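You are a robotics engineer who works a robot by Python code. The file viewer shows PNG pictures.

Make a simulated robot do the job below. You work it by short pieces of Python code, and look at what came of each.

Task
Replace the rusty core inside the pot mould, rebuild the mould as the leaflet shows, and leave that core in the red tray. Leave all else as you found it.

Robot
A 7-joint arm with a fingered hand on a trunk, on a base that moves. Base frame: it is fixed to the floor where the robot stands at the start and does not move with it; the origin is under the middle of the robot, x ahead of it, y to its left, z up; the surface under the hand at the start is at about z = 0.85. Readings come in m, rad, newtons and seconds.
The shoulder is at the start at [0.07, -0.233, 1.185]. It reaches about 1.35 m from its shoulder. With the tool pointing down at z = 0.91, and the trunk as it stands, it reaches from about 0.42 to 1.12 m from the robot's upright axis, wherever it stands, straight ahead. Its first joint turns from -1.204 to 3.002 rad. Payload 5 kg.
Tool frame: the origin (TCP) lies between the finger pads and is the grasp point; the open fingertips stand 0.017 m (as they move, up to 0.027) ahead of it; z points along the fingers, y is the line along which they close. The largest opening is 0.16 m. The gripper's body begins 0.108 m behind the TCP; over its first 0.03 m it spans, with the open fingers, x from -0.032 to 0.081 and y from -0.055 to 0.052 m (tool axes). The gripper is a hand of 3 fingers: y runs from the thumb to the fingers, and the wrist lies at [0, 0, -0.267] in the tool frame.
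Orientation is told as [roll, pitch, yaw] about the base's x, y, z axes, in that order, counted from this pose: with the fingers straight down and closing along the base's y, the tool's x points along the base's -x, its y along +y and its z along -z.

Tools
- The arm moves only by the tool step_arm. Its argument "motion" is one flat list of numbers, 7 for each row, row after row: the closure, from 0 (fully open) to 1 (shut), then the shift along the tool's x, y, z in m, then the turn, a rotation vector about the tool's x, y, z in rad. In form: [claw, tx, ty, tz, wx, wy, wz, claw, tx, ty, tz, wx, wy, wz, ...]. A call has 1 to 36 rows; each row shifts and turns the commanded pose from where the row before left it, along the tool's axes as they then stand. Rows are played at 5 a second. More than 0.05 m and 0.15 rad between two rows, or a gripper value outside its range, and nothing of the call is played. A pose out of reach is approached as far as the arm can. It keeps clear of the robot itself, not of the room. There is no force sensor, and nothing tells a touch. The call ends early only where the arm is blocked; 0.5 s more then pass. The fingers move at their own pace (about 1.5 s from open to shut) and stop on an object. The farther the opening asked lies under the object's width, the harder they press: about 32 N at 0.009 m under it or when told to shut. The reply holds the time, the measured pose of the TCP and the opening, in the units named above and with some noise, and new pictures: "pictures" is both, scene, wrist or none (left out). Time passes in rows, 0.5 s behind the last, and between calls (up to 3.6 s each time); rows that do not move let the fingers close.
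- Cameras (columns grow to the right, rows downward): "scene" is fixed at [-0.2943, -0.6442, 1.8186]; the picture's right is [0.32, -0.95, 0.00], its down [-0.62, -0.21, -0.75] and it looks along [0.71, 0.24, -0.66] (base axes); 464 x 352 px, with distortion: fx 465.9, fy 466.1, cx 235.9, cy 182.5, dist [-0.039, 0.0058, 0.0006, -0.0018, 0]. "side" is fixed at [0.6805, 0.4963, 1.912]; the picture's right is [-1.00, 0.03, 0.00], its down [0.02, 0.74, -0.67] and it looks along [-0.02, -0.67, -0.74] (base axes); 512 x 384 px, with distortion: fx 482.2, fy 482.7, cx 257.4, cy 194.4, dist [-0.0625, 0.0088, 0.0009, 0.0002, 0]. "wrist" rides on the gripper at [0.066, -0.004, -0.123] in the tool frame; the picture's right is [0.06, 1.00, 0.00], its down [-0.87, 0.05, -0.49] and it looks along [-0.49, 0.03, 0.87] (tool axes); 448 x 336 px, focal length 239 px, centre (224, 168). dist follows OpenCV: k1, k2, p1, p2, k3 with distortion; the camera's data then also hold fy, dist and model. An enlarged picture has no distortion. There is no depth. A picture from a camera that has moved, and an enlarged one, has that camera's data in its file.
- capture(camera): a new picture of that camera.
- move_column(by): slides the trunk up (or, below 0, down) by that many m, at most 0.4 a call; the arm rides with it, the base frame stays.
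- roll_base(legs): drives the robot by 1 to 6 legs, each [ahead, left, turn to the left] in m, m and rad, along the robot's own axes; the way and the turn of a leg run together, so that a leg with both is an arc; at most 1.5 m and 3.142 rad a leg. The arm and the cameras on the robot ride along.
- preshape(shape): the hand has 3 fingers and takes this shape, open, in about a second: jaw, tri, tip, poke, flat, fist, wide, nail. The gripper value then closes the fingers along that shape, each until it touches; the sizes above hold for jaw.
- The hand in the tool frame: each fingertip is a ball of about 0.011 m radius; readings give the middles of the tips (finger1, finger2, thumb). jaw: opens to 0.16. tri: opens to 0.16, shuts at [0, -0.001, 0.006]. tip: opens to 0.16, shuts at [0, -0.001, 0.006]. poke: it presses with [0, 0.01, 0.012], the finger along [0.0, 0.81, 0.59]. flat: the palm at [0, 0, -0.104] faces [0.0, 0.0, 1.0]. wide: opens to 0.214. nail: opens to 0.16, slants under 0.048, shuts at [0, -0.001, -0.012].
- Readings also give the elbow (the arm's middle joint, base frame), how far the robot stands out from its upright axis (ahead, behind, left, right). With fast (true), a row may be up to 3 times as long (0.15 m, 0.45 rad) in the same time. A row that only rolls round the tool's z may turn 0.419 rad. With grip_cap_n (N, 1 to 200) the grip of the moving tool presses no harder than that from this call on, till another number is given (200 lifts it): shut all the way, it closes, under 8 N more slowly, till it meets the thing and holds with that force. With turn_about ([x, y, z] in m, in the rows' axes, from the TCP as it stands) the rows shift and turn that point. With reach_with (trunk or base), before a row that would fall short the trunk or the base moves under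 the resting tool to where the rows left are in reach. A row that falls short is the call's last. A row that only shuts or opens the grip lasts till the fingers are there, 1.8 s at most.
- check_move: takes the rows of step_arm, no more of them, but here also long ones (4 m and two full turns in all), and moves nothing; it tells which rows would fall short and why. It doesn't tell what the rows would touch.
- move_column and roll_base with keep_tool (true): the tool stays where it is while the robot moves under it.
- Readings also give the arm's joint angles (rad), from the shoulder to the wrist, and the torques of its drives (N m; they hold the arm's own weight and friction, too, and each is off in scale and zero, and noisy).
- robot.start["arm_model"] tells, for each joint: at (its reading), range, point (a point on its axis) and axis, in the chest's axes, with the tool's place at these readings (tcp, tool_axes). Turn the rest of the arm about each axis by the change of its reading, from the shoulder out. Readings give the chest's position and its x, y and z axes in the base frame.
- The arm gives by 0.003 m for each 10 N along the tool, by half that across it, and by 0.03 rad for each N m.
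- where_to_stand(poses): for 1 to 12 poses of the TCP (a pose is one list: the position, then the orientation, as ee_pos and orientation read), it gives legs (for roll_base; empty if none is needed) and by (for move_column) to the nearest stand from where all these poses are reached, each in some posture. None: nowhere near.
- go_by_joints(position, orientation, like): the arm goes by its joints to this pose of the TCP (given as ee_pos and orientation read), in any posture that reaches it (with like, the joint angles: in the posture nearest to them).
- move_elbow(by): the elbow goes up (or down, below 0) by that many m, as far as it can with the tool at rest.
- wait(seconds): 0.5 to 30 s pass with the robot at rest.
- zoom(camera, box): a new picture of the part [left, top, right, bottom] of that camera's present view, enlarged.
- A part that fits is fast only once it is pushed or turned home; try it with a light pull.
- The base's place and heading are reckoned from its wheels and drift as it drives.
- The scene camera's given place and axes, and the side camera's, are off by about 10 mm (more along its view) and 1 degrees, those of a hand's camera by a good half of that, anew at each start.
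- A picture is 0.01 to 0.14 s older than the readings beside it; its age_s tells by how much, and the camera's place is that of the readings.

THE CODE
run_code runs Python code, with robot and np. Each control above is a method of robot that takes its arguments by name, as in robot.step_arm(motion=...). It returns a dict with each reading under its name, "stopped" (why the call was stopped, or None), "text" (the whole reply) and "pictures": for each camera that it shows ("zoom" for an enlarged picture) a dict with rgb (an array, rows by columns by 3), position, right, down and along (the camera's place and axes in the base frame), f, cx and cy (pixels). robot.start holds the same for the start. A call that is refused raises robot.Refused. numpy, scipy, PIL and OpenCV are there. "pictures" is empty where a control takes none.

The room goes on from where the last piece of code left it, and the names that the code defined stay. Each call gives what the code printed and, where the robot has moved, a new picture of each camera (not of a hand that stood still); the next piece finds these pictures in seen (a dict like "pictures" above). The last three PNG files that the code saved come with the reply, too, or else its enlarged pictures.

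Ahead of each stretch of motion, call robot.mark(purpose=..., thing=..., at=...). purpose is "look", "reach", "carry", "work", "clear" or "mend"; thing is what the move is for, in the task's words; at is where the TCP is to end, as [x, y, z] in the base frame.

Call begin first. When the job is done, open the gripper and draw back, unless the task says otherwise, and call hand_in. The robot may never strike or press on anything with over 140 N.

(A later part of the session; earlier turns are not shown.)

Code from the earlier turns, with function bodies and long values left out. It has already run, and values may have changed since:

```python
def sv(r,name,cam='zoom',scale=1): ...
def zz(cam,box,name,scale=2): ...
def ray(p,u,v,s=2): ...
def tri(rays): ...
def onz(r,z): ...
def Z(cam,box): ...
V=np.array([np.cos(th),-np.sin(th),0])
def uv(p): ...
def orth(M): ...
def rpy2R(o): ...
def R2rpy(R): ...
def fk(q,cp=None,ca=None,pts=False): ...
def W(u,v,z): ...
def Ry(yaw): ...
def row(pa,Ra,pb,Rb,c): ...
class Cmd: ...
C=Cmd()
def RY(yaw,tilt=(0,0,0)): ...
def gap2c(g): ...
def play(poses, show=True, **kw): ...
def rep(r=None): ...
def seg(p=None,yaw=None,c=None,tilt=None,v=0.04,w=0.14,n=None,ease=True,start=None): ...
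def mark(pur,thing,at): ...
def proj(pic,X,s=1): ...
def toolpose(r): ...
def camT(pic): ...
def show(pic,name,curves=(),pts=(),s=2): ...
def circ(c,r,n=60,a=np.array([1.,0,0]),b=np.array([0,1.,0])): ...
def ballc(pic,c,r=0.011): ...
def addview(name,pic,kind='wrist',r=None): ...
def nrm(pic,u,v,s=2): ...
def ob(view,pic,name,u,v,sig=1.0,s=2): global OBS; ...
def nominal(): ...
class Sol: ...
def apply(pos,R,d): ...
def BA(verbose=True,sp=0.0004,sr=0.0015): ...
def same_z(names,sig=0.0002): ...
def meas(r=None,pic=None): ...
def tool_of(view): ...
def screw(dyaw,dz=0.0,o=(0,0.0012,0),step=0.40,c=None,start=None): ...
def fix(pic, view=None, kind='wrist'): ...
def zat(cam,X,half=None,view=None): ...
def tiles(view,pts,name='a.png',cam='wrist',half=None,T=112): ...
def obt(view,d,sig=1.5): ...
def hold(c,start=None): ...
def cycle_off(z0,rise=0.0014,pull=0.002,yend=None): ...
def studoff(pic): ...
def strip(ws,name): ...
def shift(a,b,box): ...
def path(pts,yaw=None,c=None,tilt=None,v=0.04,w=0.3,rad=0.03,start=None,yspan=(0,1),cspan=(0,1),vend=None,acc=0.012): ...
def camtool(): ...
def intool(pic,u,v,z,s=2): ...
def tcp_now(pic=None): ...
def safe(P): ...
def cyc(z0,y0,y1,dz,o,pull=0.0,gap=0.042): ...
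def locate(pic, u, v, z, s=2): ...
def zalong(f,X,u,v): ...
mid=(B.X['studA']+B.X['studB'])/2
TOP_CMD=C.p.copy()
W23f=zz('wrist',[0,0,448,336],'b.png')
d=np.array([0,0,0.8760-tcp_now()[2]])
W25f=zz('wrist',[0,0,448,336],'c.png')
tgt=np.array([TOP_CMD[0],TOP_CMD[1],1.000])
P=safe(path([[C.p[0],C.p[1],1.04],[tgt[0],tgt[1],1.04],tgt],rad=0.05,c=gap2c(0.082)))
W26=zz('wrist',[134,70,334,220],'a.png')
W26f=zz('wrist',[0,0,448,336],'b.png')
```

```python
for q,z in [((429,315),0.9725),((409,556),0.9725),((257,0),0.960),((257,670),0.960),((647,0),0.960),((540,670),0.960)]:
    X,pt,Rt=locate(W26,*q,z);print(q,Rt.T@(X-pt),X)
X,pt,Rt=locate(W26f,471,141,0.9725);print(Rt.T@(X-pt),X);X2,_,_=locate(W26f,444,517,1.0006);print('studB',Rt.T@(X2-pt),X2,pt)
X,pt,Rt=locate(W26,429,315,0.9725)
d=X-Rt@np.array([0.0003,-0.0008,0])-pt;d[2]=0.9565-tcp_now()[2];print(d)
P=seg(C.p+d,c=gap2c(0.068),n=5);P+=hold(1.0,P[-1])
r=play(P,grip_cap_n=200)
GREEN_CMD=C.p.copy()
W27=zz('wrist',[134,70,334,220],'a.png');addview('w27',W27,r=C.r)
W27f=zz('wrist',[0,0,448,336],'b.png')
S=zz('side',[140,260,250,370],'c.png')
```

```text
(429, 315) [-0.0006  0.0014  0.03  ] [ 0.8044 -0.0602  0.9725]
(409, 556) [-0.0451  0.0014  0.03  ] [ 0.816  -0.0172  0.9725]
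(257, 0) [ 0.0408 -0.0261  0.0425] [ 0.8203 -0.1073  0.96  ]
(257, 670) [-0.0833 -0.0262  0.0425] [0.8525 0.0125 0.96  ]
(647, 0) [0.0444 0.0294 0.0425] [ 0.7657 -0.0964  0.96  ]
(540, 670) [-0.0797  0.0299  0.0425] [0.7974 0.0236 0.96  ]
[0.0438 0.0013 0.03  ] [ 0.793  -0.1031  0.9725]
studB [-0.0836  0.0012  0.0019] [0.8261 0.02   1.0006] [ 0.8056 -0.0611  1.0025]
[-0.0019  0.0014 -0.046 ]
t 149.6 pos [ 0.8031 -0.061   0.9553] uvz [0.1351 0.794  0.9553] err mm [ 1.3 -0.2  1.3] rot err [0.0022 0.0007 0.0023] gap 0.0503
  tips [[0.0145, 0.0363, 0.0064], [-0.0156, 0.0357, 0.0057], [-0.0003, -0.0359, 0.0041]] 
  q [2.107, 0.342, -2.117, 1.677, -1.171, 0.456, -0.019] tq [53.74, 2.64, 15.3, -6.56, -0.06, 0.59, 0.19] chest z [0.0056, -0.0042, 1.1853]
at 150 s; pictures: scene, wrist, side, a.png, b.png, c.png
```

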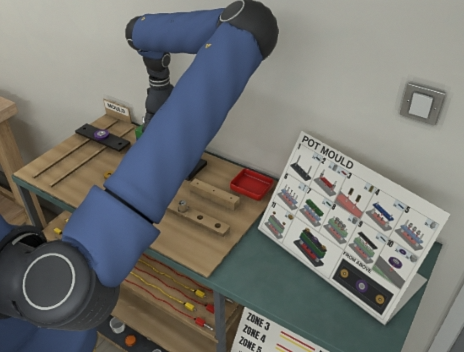

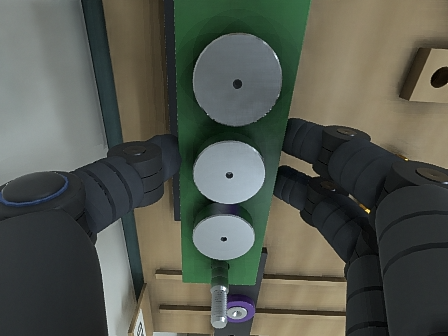

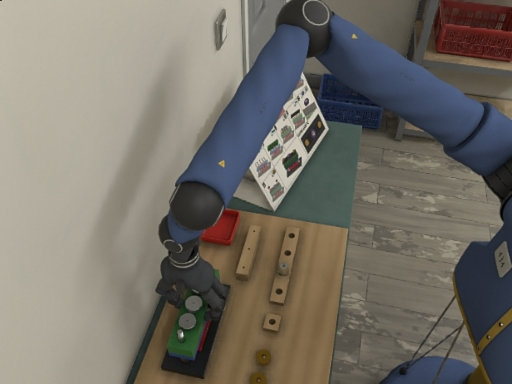

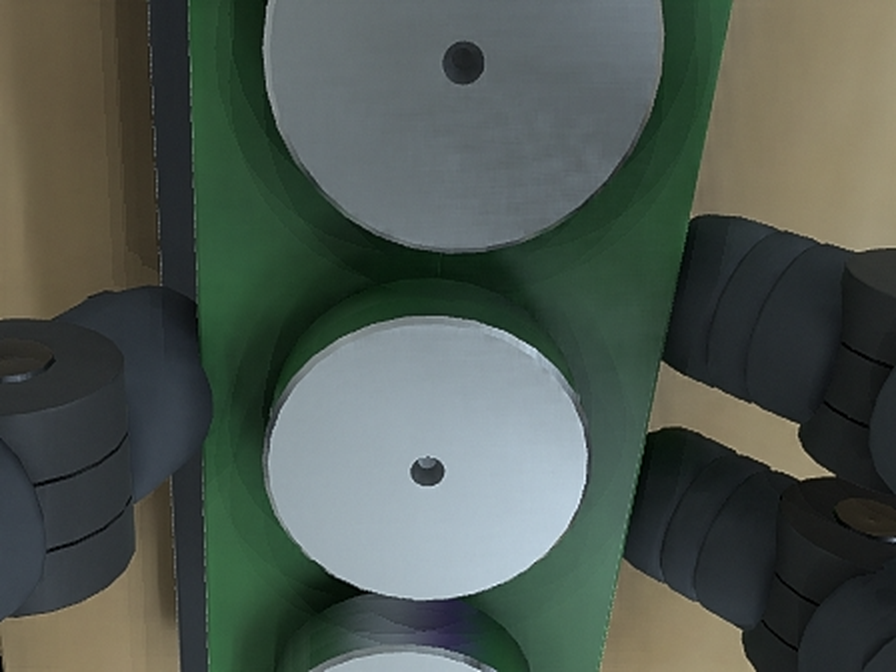

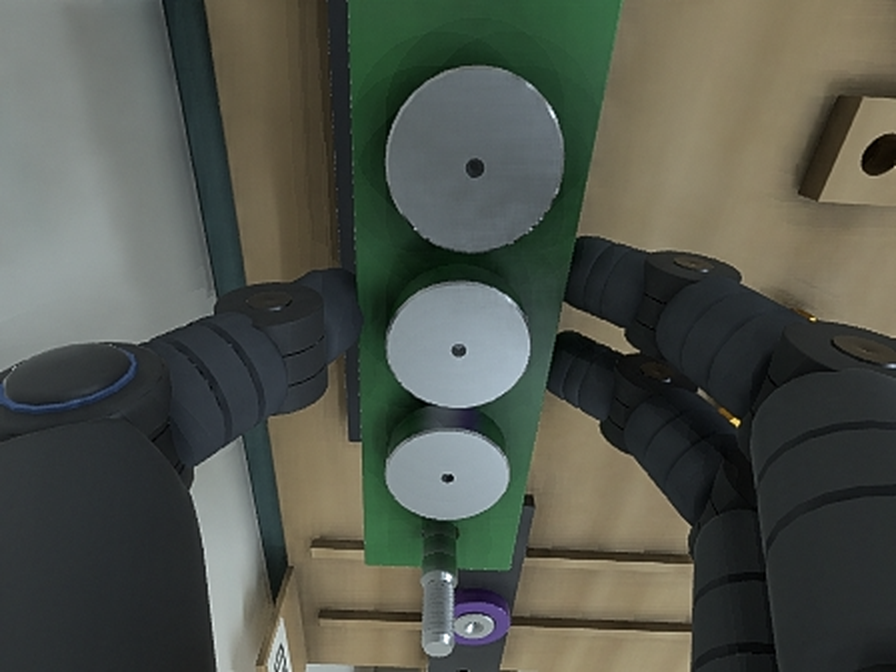

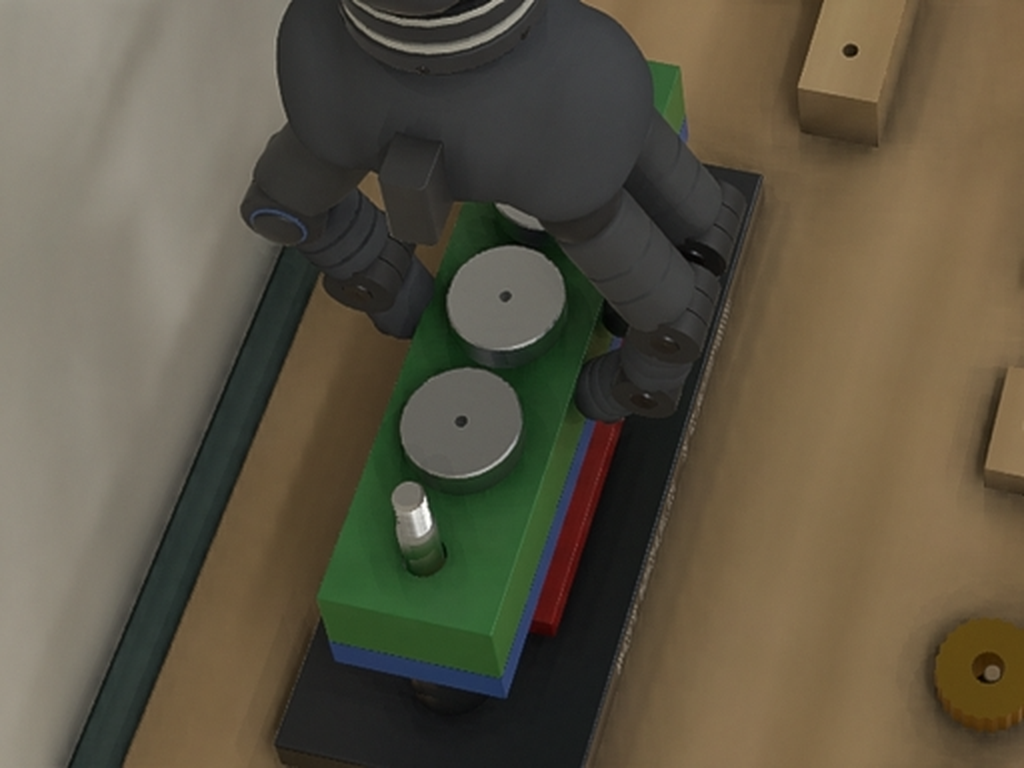

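```python
mark('carry','green plate of the pot mould',W(0.404,0.60,0.893))
r=play(path([C.p+np.array([0,0,0.024])],v=0.005,acc=0.003))
W28f=zz('wrist',[0,0,448,336],'b.png')
S=zz('side',[140,260,250,370],'c.png')
```

```text
t 151.2 pos [ 0.8018 -0.0614  0.9768] uvz [0.1344 0.7928 0.9768] err mm [-0.  -0.6 -1.2] rot err [0.0003 0.0012 0.0023] gap 0.0504
  tips [[0.0157, 0.0352, 0.0059], [-0.0156, 0.0353, 0.0056], [-0.0006, -0.0378, 0.0051]] 
  q [2.128, 0.346, -2.105, 1.677, -1.192, 0.476, -0.024] tq [61.21, 2.66, 20.98, -8.34, -0.2, 1.29, 0.13] chest z [0.0075, -0.004, 1.185]
at 151 s; pictures: scene, wrist, side, b.png, c.png
```

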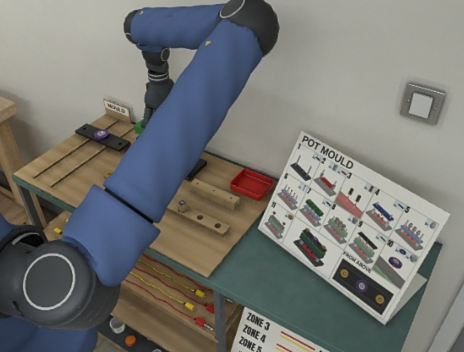

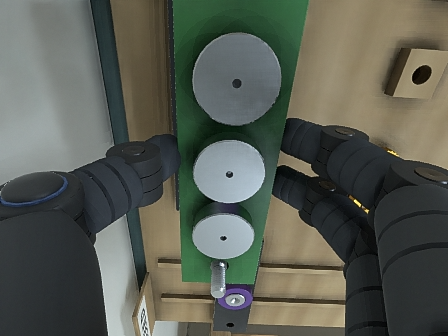

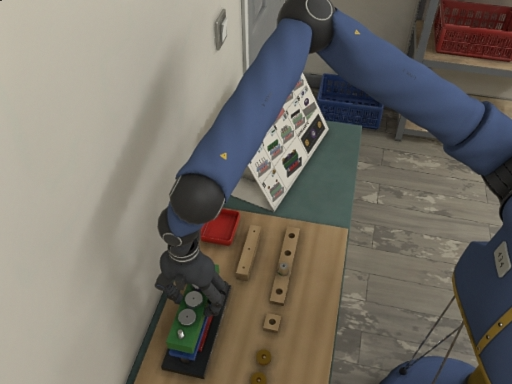

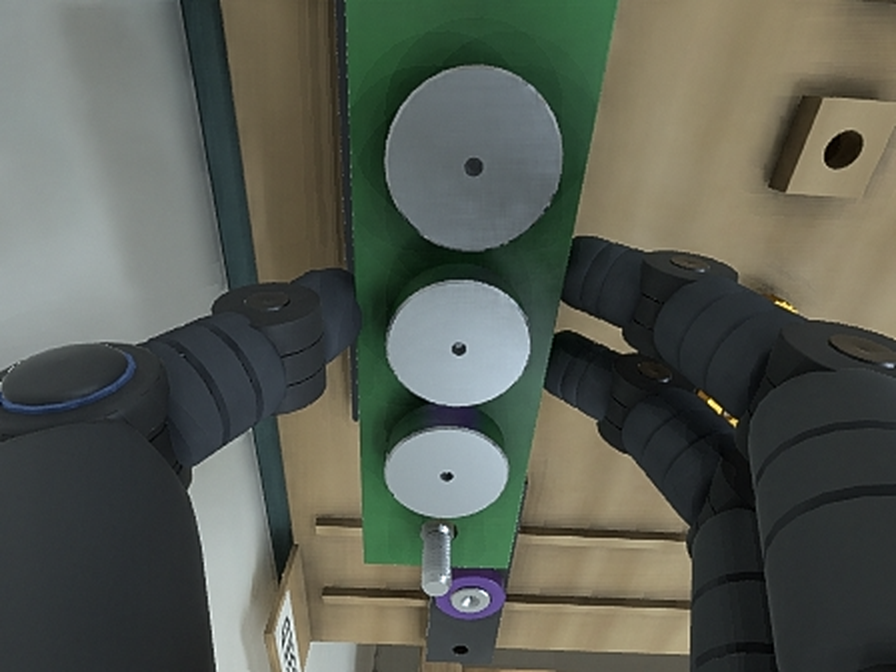

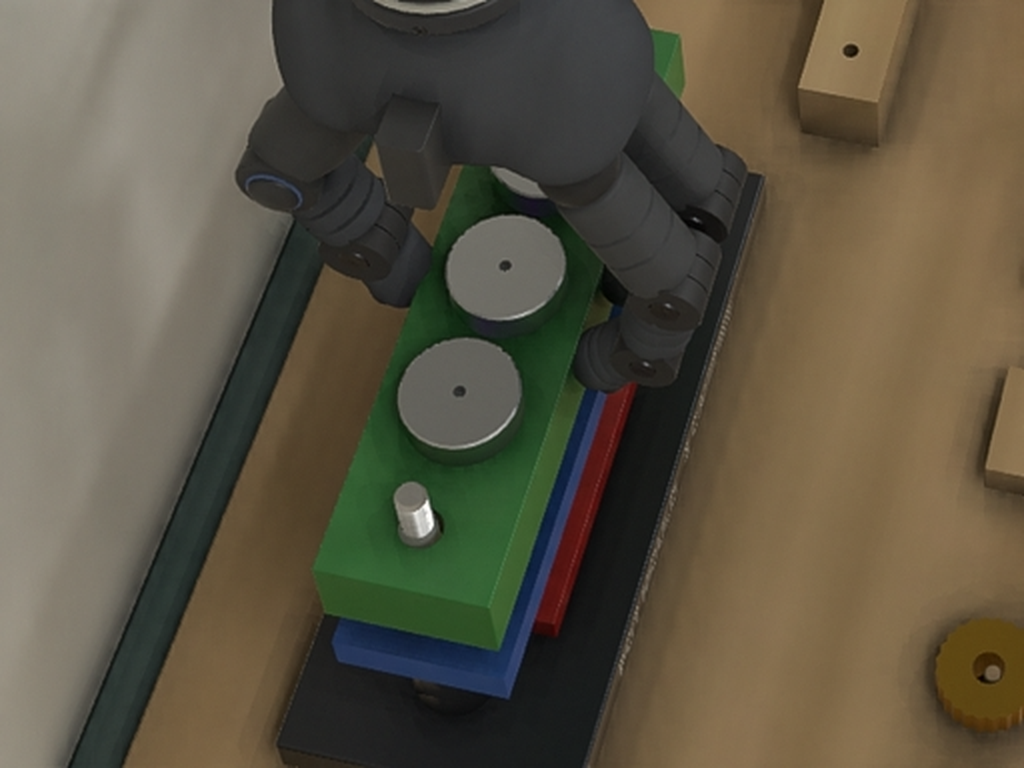

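```python
r=play(path([C.p+V*0.001+np.array([0,0,0.008]),C.p+V*0.001+np.array([0,0,0.068])],v=0.008,acc=0.003,rad=0.004))
W29=zz('wrist',[134,70,334,220],'a.png');addview('w29',W29,r=C.r)
W29f=zz('wrist',[0,0,448,336],'b.png')
S=zz('side',[140,245,260,375],'c.png')
```

```text
t 153.9 pos [ 0.8026 -0.0593  1.0501] uvz [0.1366 0.7931 1.0501] err mm [-0.2  1.7  4.1] rot err [-0.0002 -0.0007  0.0023] gap 0.0497
  tips [[0.0157, 0.0352, 0.0059], [-0.0148, 0.0366, 0.0061], [-0.0006, -0.0378, 0.0051]] 
  q [2.21, 0.332, -2.091, 1.637, -1.248, 0.572, -0.068] tq [59.89, 4.0, 17.98, -11.53, -0.06, -0.09, 0.14] chest z [0.0082, -0.0032, 1.1849]
at 154 s; pictures: scene, wrist, side, a.png, b.png, c.png
```

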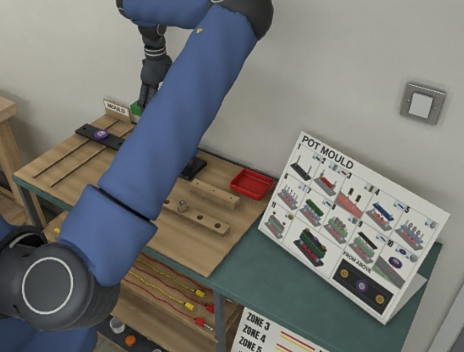

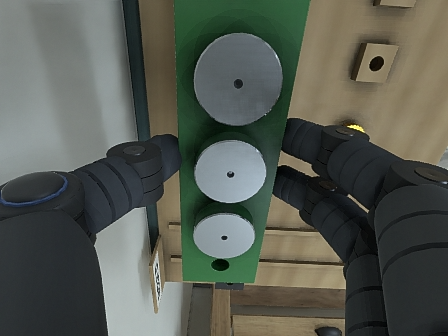

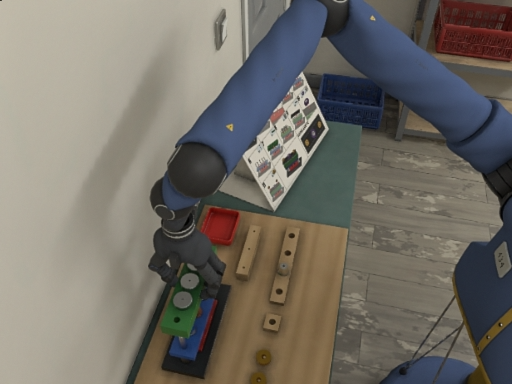

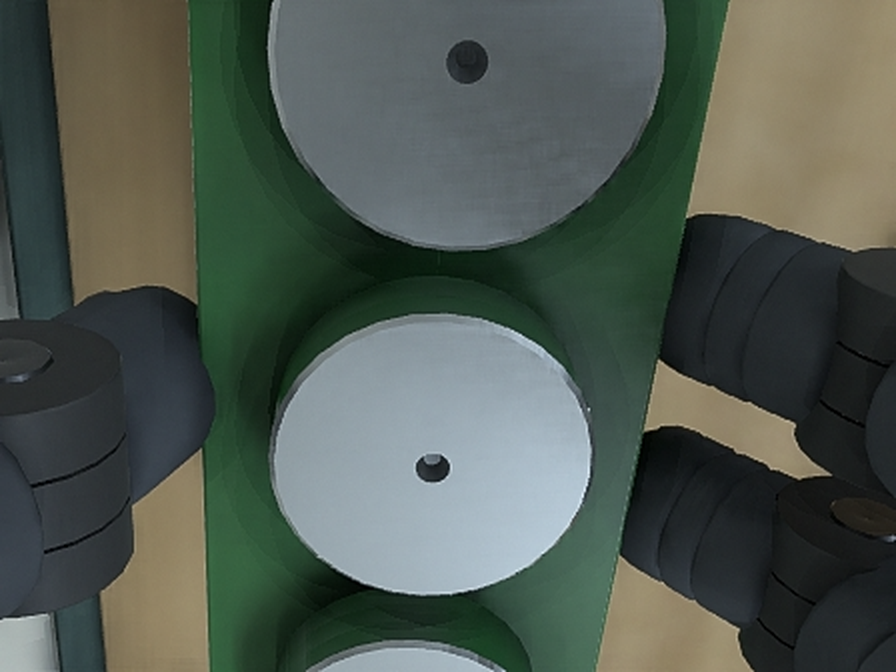

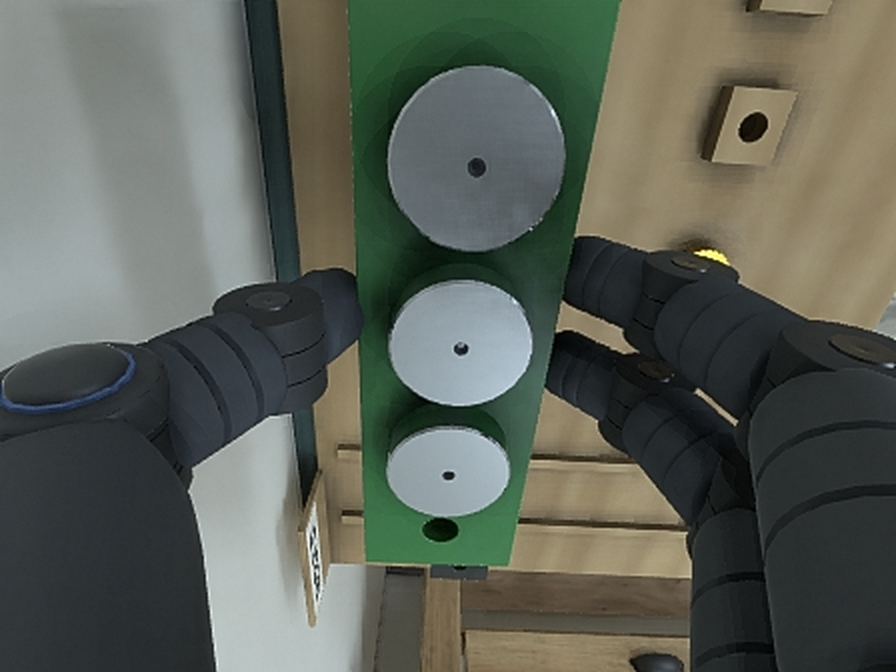

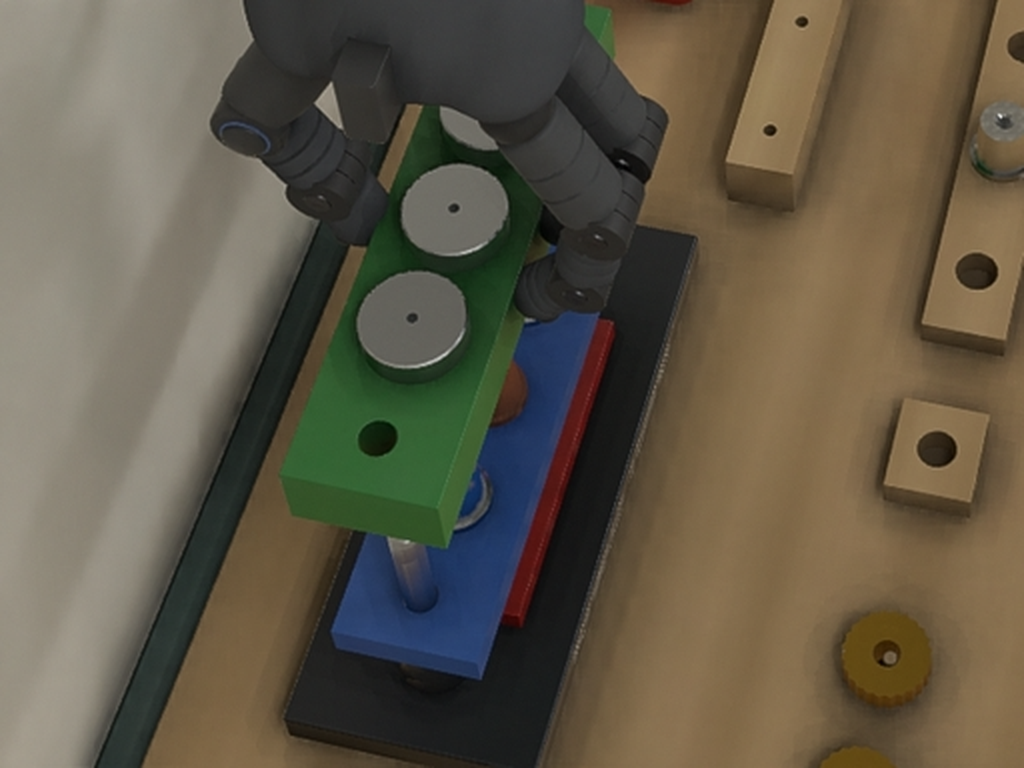

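```python
tgt=W(0.404,0.615,0.906)+np.array([0.0008,-0.001,-0.002])
P=safe(path([[tgt[0],tgt[1],1.048],tgt],rad=0.06,v=0.028,acc=0.006));print(len(P))
r=play(P)
W30f=zz('wrist',[0,0,448,336],'b.png')
SC2=zz('scene',[135,110,215,180],'c.png')
S=zz('side',[150,250,250,384],'a.png')
```

```text
21
t 158.6 pos [0.6962 0.2418 0.9071] uvz [0.403  0.617  0.9071] err mm [ 0.9 -0.4  3.1] rot err [-0.0002 -0.0007  0.0023] gap 0.0497
  tips [[0.0157, 0.0352, 0.0059], [-0.0154, 0.0355, 0.0062], [-0.0006, -0.0378, 0.0051]] 
  q [2.005, -0.077, -1.951, 1.581, -1.154, 0.422, 0.356] tq [57.98, 14.75, 20.11, -9.93, -0.05, 0.17, 0.19] chest z [0.0072, -0.0005, 1.183]
at 159 s; pictures: scene, wrist, side, b.png, c.png, a.png
```

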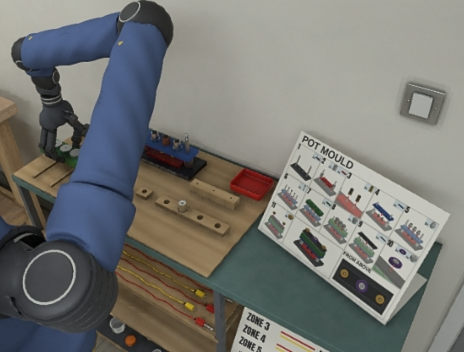

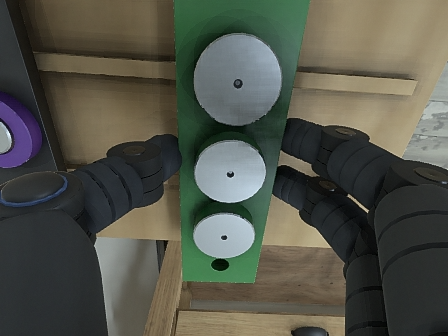

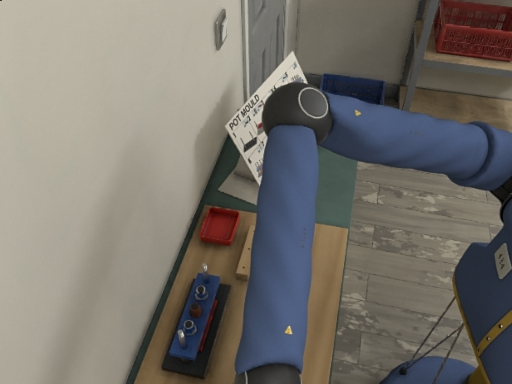

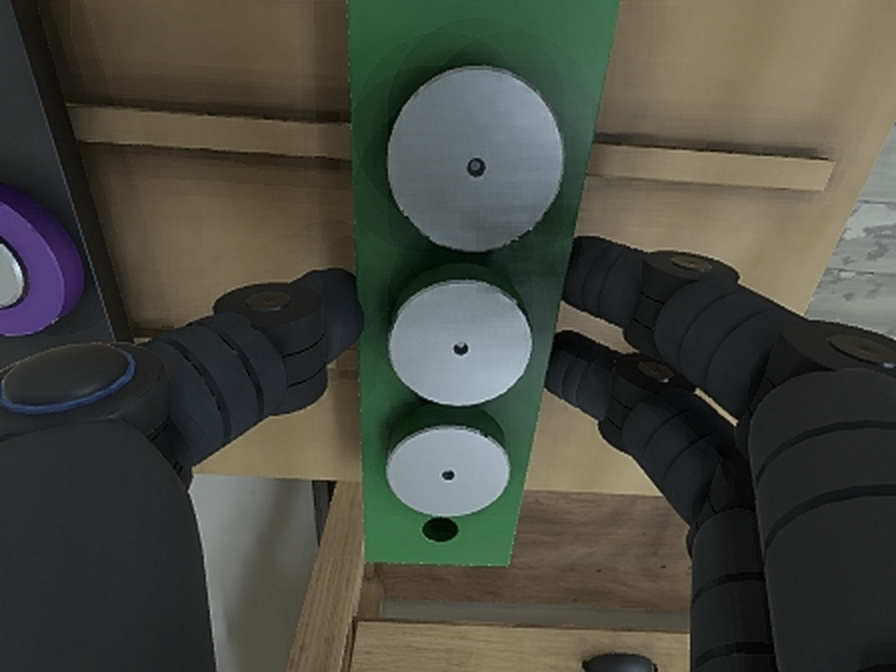

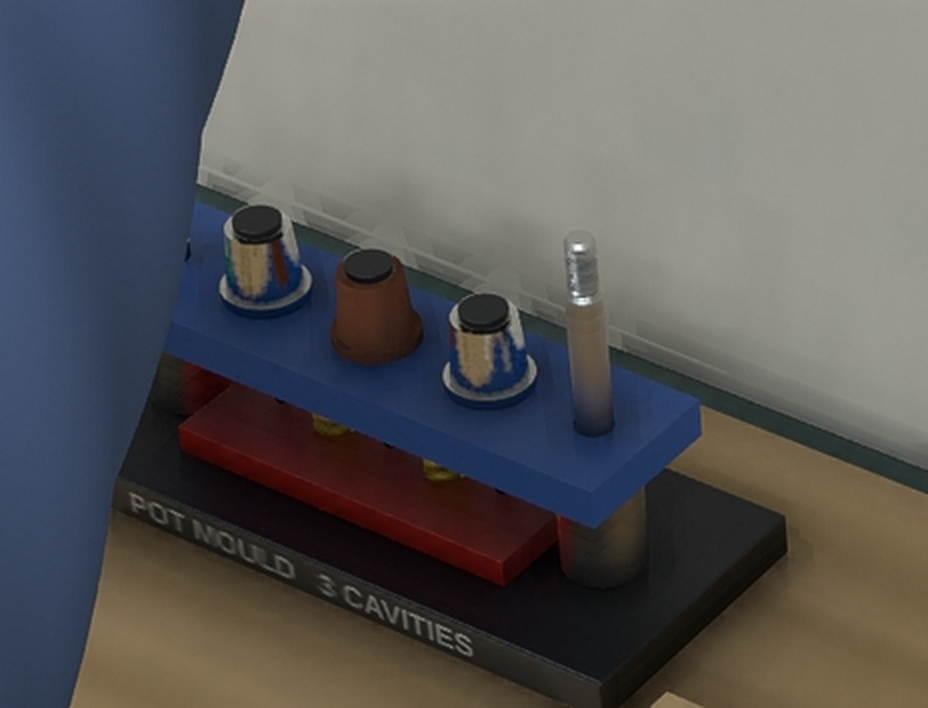

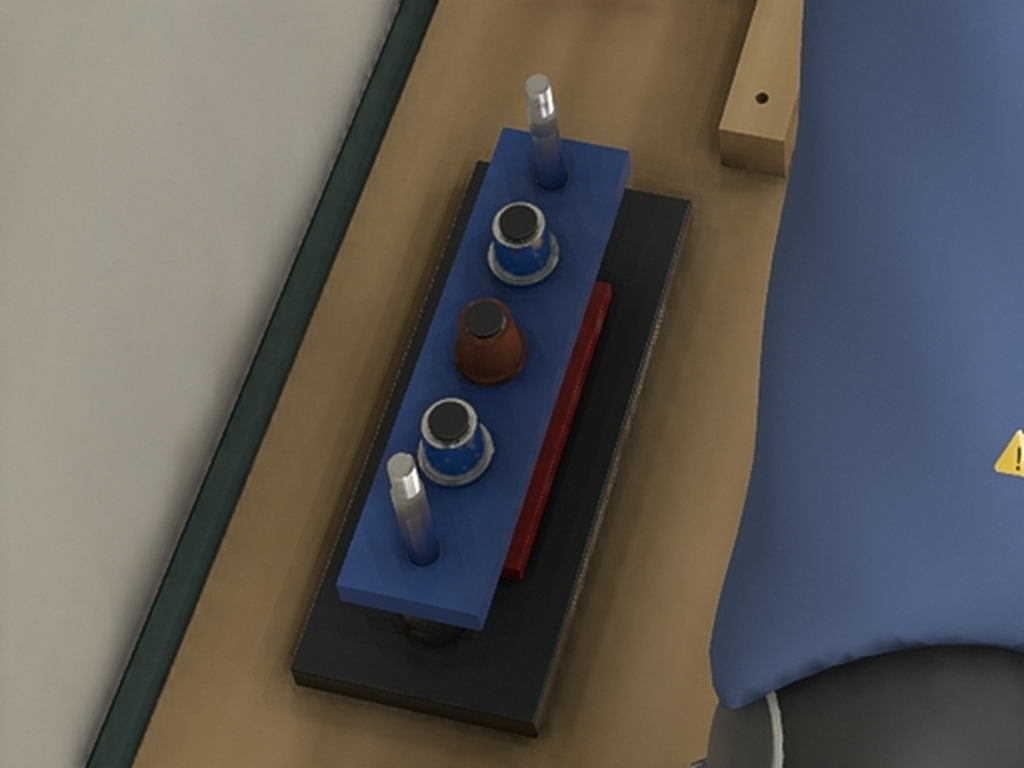

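```python
d=np.array([0,0,0.8915-tcp_now()[2]]);print(d)
r=play(path([C.p+d],v=0.005,acc=0.003));GREEN_RAIL_CMD=C.p.copy()
W31f=zz('wrist',[0,0,448,336],'b.png')
SC3=zz('scene',[145,122,185,152],'c.png')
S5=zz('side',[175,282,225,342],'a.png')
S6=Z('side',[150,250,250,384])
```

```text
[ 0.      0.     -0.0153]
t 159.7 pos [0.6962 0.2411 0.8953] uvz [0.4024 0.6172 0.8953] err mm [ 0.9 -1.1  6.6] rot err [0.0006 0.0022 0.0003] gap 0.0502
  tips [[0.0157, 0.0352, 0.0059], [-0.0154, 0.0355, 0.0062], [-0.0006, -0.0378, 0.0051]] 
  q [1.99, -0.079, -1.962, 1.58, -1.143, 0.41, 0.356] tq [52.43, 10.1, 17.51, -7.55, 0.93, 0.02, 0.24] chest z [0.0059, -0.0003, 1.1846]
at 160 s; pictures: scene, wrist, side, b.png, c.png, a.png
```

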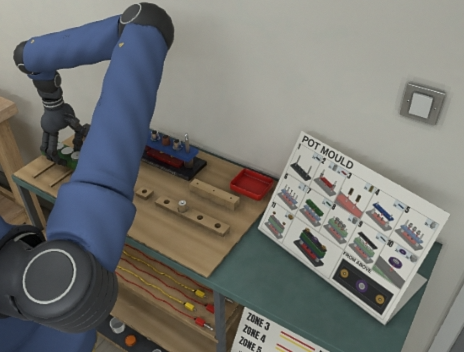

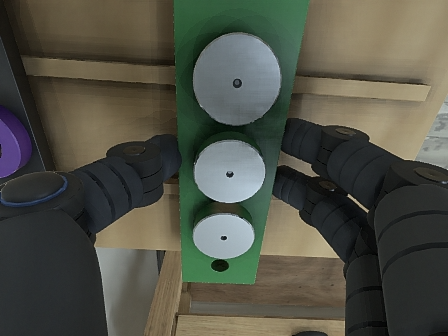

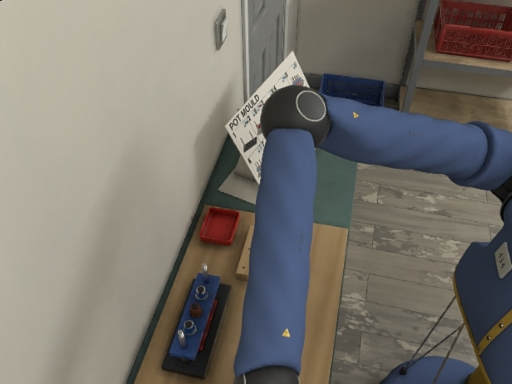

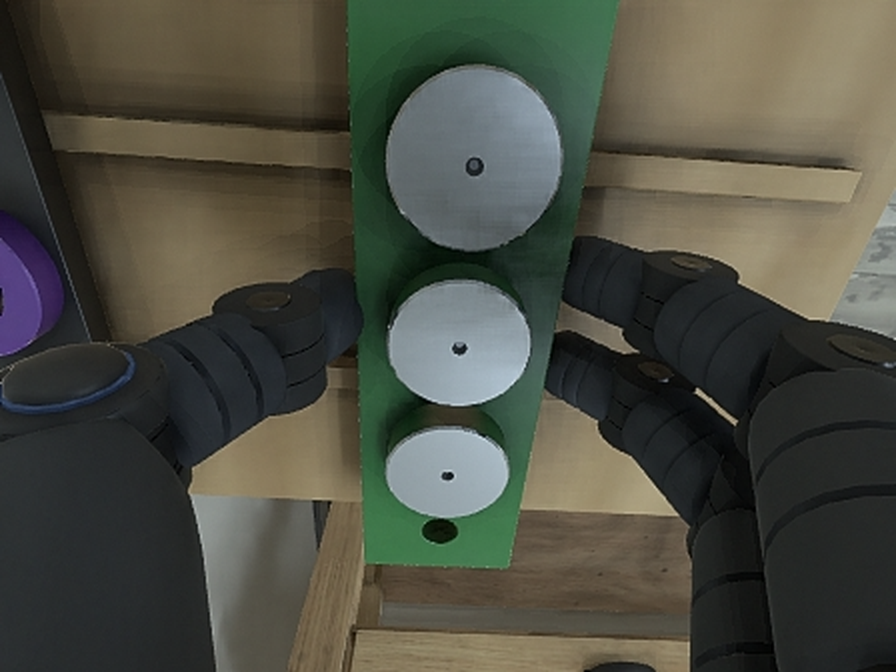

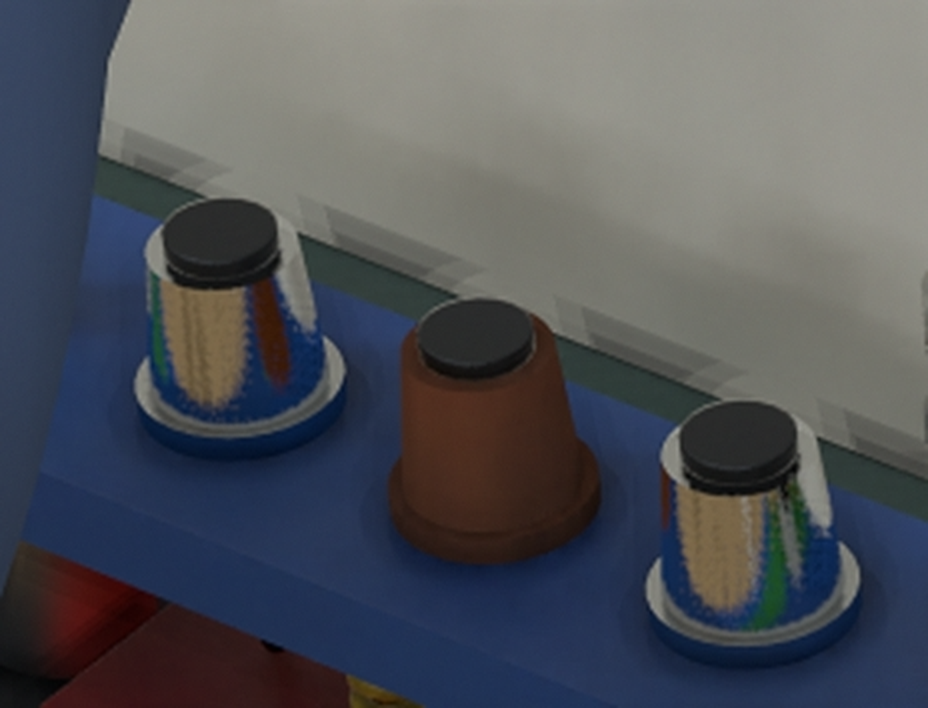

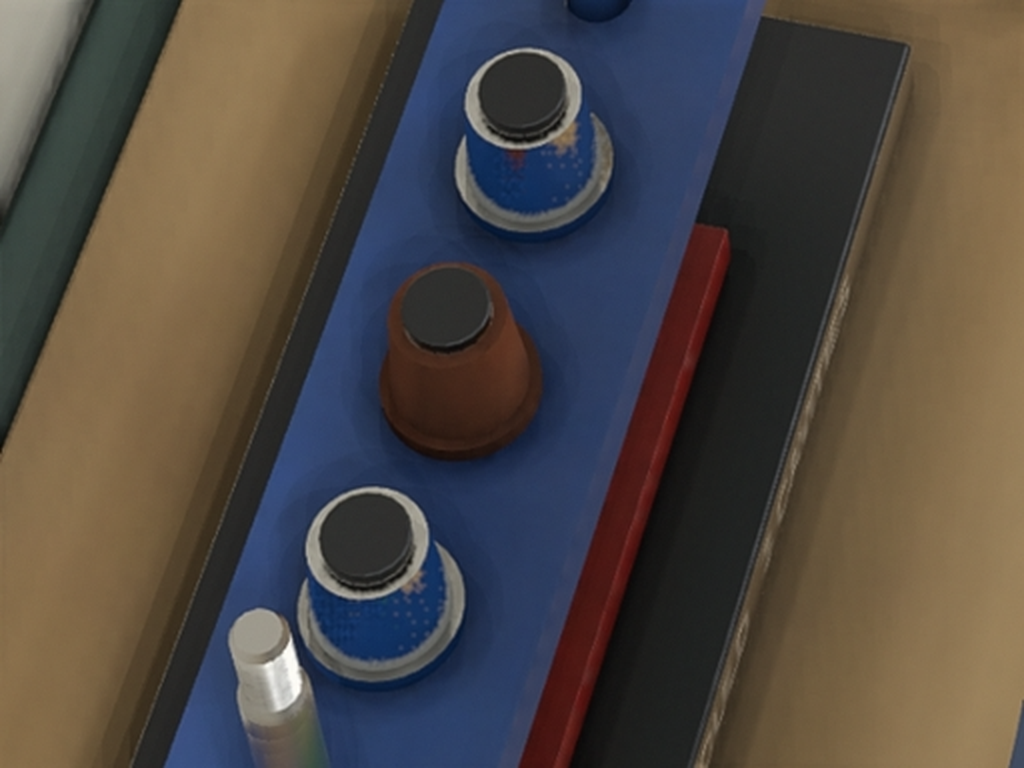

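```python
fs=fix(S6,'side');fc=fix(SC3,'scene');f5=fix(S5,'side')
print('heads',[tri([ray(f5,*a),ray(fc,*b)]) for a,b in [((522,90),(738,437)),((446,305),(476,332)),((365,536),(220,232))]])
print('studs by side',onz(ray(fs,538,85),1.0006),onz(ray(fs,401,465),1.0006))
mark('clear','green plate of the pot mould',C.p)
r=robot.preshape(shape='tri');C.r=r;C.c=0.0;print(r['text'])
W32f=zz('wrist',[0,0,448,336],'c.png');addview('w32',W32f,r=r)
core=np.array([0.8028,-0.0603,0.957])
tgt=np.array([core[0],core[1],1.005])+np.array([-0.0003,0,-0.0025])
mark('reach','rusty core',[core[0],core[1],0.95])
P=safe(path([[C.p[0],C.p[1],1.04],[tgt[0],tgt[1],1.04],tgt],rad=0.06,c=gap2c(0.042),cspan=(0.15,0.8)));print(len(P))
r=play(P)
W33=zz('wrist',[134,70,334,220],'a.png');addview('w33',W33,r=C.r)
W33f=zz('wrist',[0,0,448,336],'b.png')
```

```text
heads [(array([ 0.7907, -0.1041,  0.9583]), [0.1, 0.1]), (array([ 0.8022, -0.0607,  0.9586]), [0.1, 0.1]), (array([ 0.8139, -0.0169,  0.9583]), [0.1, 0.1])]
studs by side [ 0.7803 -0.1411  1.0006] [0.824  0.0221 1.0006]
time: 160.6
ee_pos: [0.6962, 0.2438, 0.8916]
orientation: [-0.001, 0.0, 1.308]
finger_gap: 0.1582
shape: tri
fingertips: [[0.015, 0.085, 0.0077], [-0.0148, 0.0841, 0.008], [-0.0001, -0.0896, 0.0061]]
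joint angles: [1.986, -0.08, -1.963, 1.58, -1.141, 0.405, 0.36]
joint torques: [51.0, 12.64, 16.47, -6.56, 0.05, 0.0, 0.13]
elbow: [0.5831, -0.1539, 1.3968]
trunk travel left (down, up): [-0.575, 0.365]
robot x, y, heading: [0.0016, 0.004, 0.002]
stands out: [0.8, 0.28, 0.294, 0.308]
chest position: [0.0055, -0.0, 1.1844]
chest axes: [[1.0, 0.0002, -0.0049], [-0.0002, 1.0, 0.0007], [0.0049, -0.0007, 1.0]]
15
t 164.1 pos [ 0.8031 -0.062   1.007 ] uvz [0.1341 0.7942 1.007 ] err mm [ 0.6 -1.7  4.5] rot err [ 0.0007 -0.001   0.0003] gap 0.0379
  tips [[0.0153, 0.0291, 0.0065], [-0.0151, 0.0284, 0.0051], [-0.0005, -0.0301, 0.0052]] 
  q [2.162, 0.339, -2.103, 1.662, -1.208, 0.517, -0.042] tq [52.34, 1.53, 15.65, -7.94, 0.0, 0.09, 0.12] chest z [0.006, -0.0037, 1.1853]
at 164 s; pictures: scene, wrist, side, c.png, a.png, b.png
```

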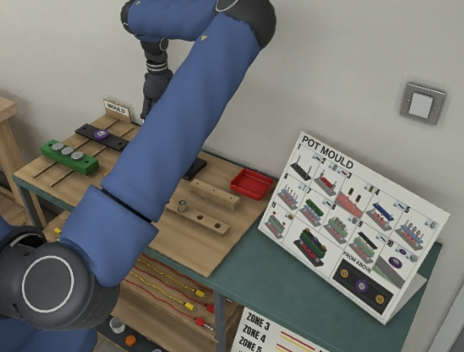

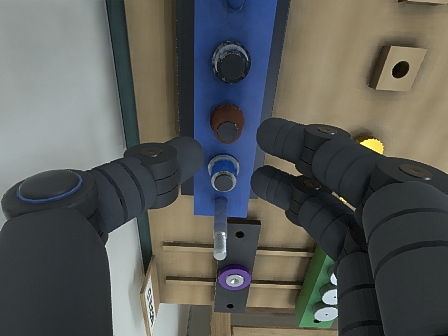

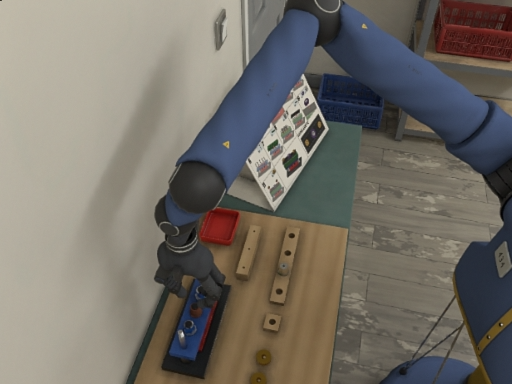

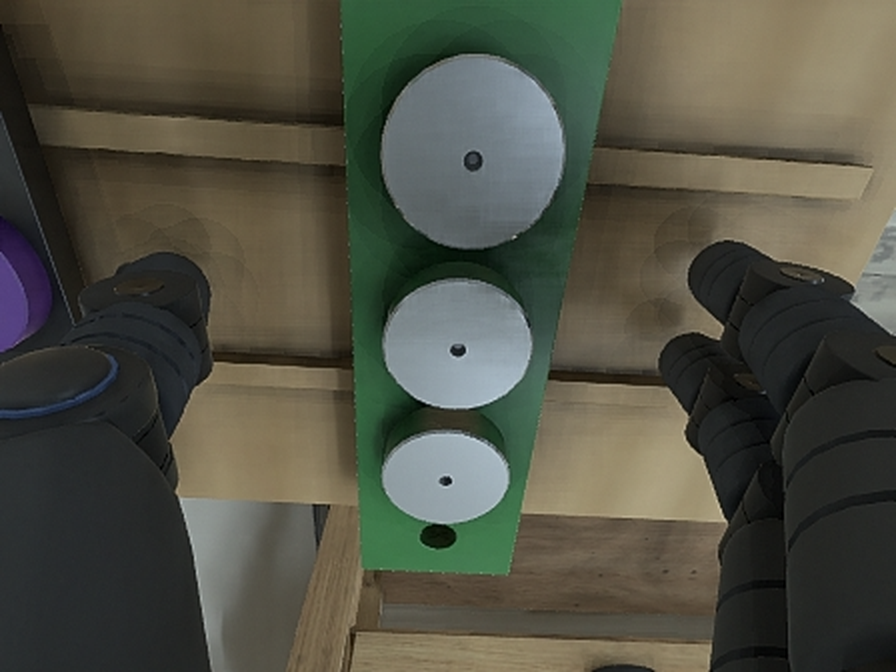

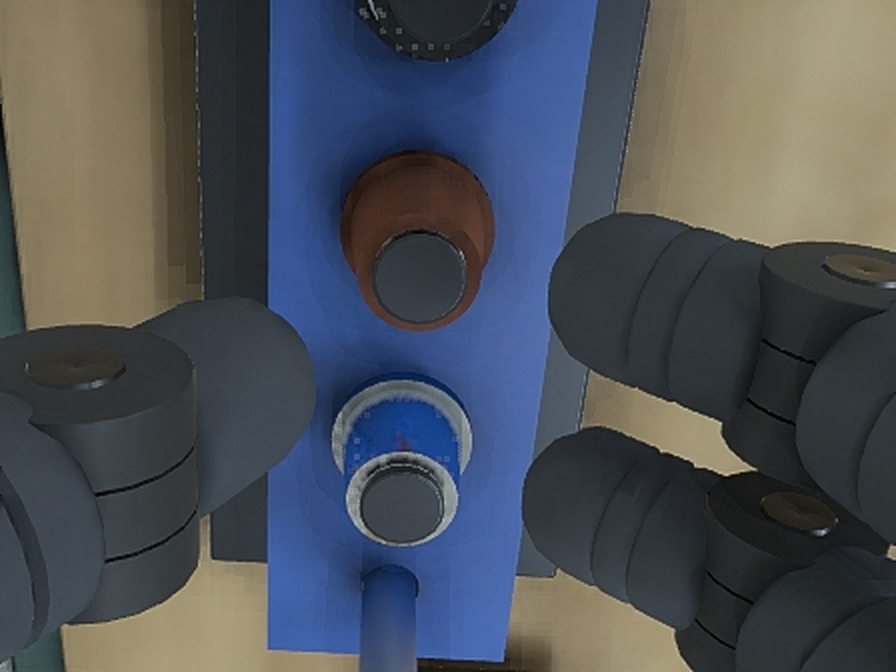

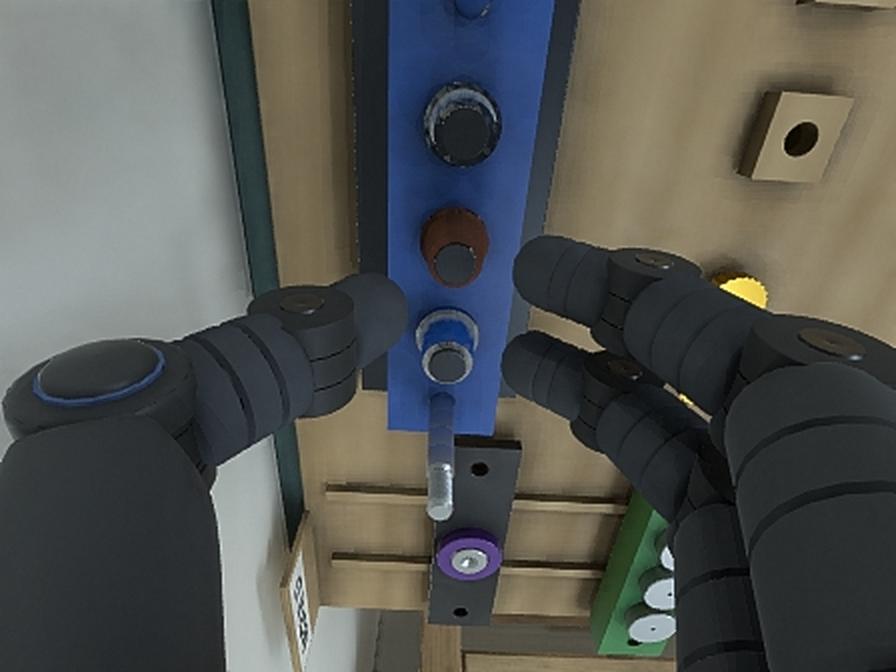

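```python
X,pt,Rt=locate(W33,420,277,0.9585);print(X,Rt.T@(X-pt),pt)
X2,_,_=locate(W33,417.5,229,0.9345);print('flange',X2)
Xs,_,_=locate(W33f,439,512,1.0006);print('studB',Xs)
CORE_POS=X.copy()
d=X-Rt@np.array([0.0002,0.0026,0])-pt;d[2]=0.9530-tcp_now()[2];print(d)
P=path([C.p+d*np.array([1,1,0.4]),C.p+d],c=gap2c(0.032),v=0.015,acc=0.006,rad=0.01)
r=play(P)
W34=zz('wrist',[170,105,290,195],'a.png')
S=zz('side',[165,280,237,334],'c.png')
```

```text
[ 0.803  -0.0598  0.9585] [-0.0007  0.0003  0.0466] [ 0.803  -0.0605  1.0051]
flange [ 0.8031 -0.0603  0.9345]
studB [0.8255 0.0205 1.0006]
[ 0.0026  0.0003 -0.053 ]
t 166.0 pos [ 0.804  -0.0596  0.9539] uvz [0.1367 0.7945 0.9539] err mm [-1.1  0.4  4.4] rot err [ 0.0007 -0.001   0.0003] gap 0.0319
  tips [[0.0152, 0.0268, 0.0072], [-0.0153, 0.0269, 0.007], [0.0004, -0.0277, 0.005]] 
  q [2.107, 0.337, -2.124, 1.674, -1.164, 0.457, -0.017] tq [52.77, 1.82, 15.25, -8.53, 0.24, 0.11, 0.14] chest z [0.0059, -0.0018, 1.1833]
at 166 s; pictures: scene, wrist, side, a.png, c.png
```

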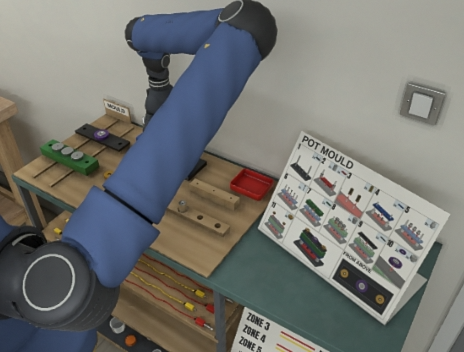

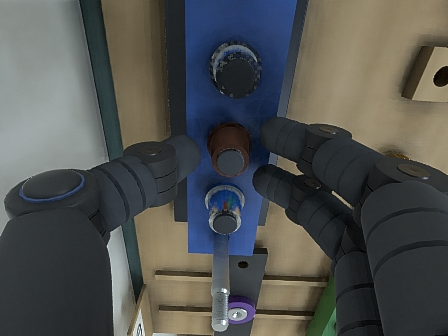

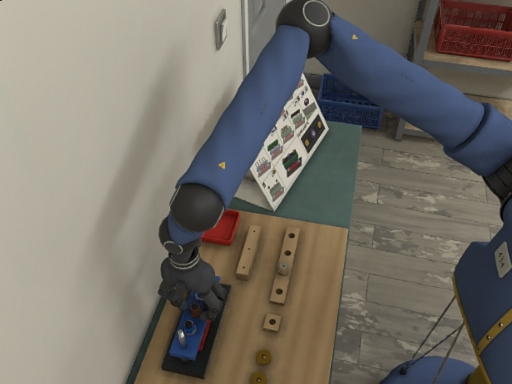

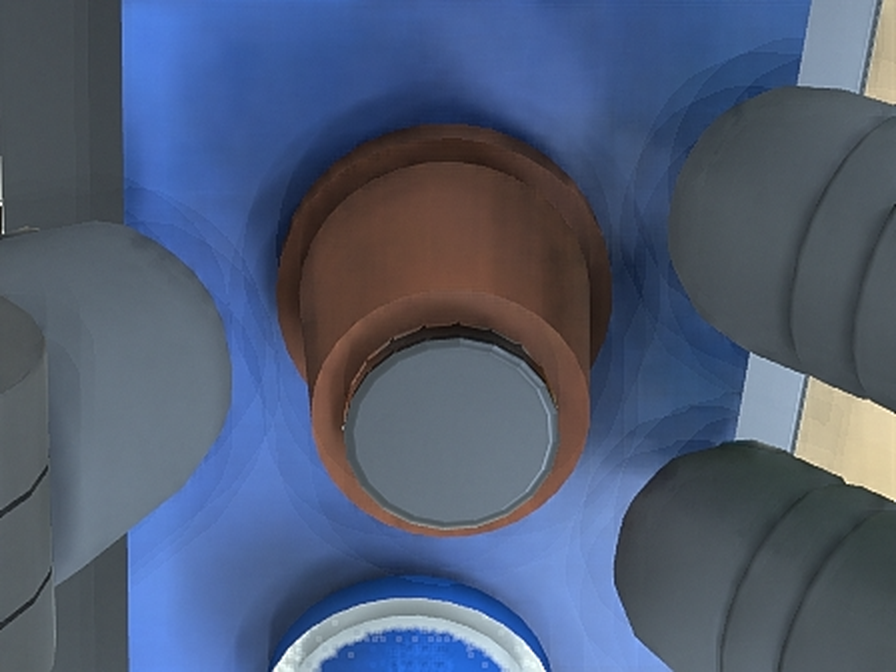

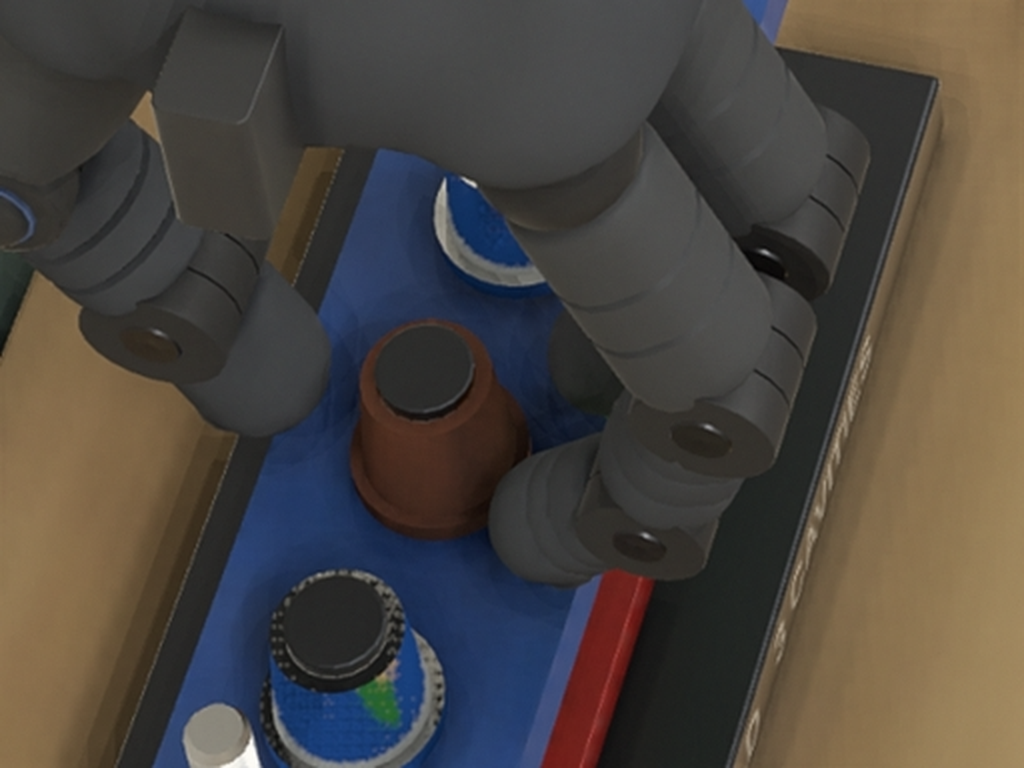

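```python
print(intool(W34,450,433,-0.0046),intool(W34,444,281,0.0194))
P=[(C.p+V*0.0013,C.yaw,C.tilt,gap2c(0.026))];P+=hold(1.0,P[-1])
r=play(P,grip_cap_n=16)
W35=zz('wrist',[170,105,290,195],'a.png')
S=zz('side',[165,280,237,334],'c.png')
```

```text
[ 0.0001  0.0008 -0.0046] [0.0021 0.0008 0.0194]
t 167.4 pos [ 0.8048 -0.0608  0.9543] uvz [0.1357 0.7956 0.9543] err mm [-1.5 -0.5  4.8] rot err [ 0.0007 -0.001   0.0003] gap 0.013
  tips [[0.0155, 0.0166, 0.0063], [-0.0157, 0.0128, 0.0048], [0.0006, -0.0183, 0.0046]] 
  q [2.107, 0.337, -2.124, 1.67, -1.164, 0.457, -0.019] tq [52.91, 2.96, 14.4, -8.32, -0.01, 0.11, 0.19] chest z [0.006, -0.0018, 1.1833]
at 167 s; pictures: scene, wrist, side, a.png, c.png
```

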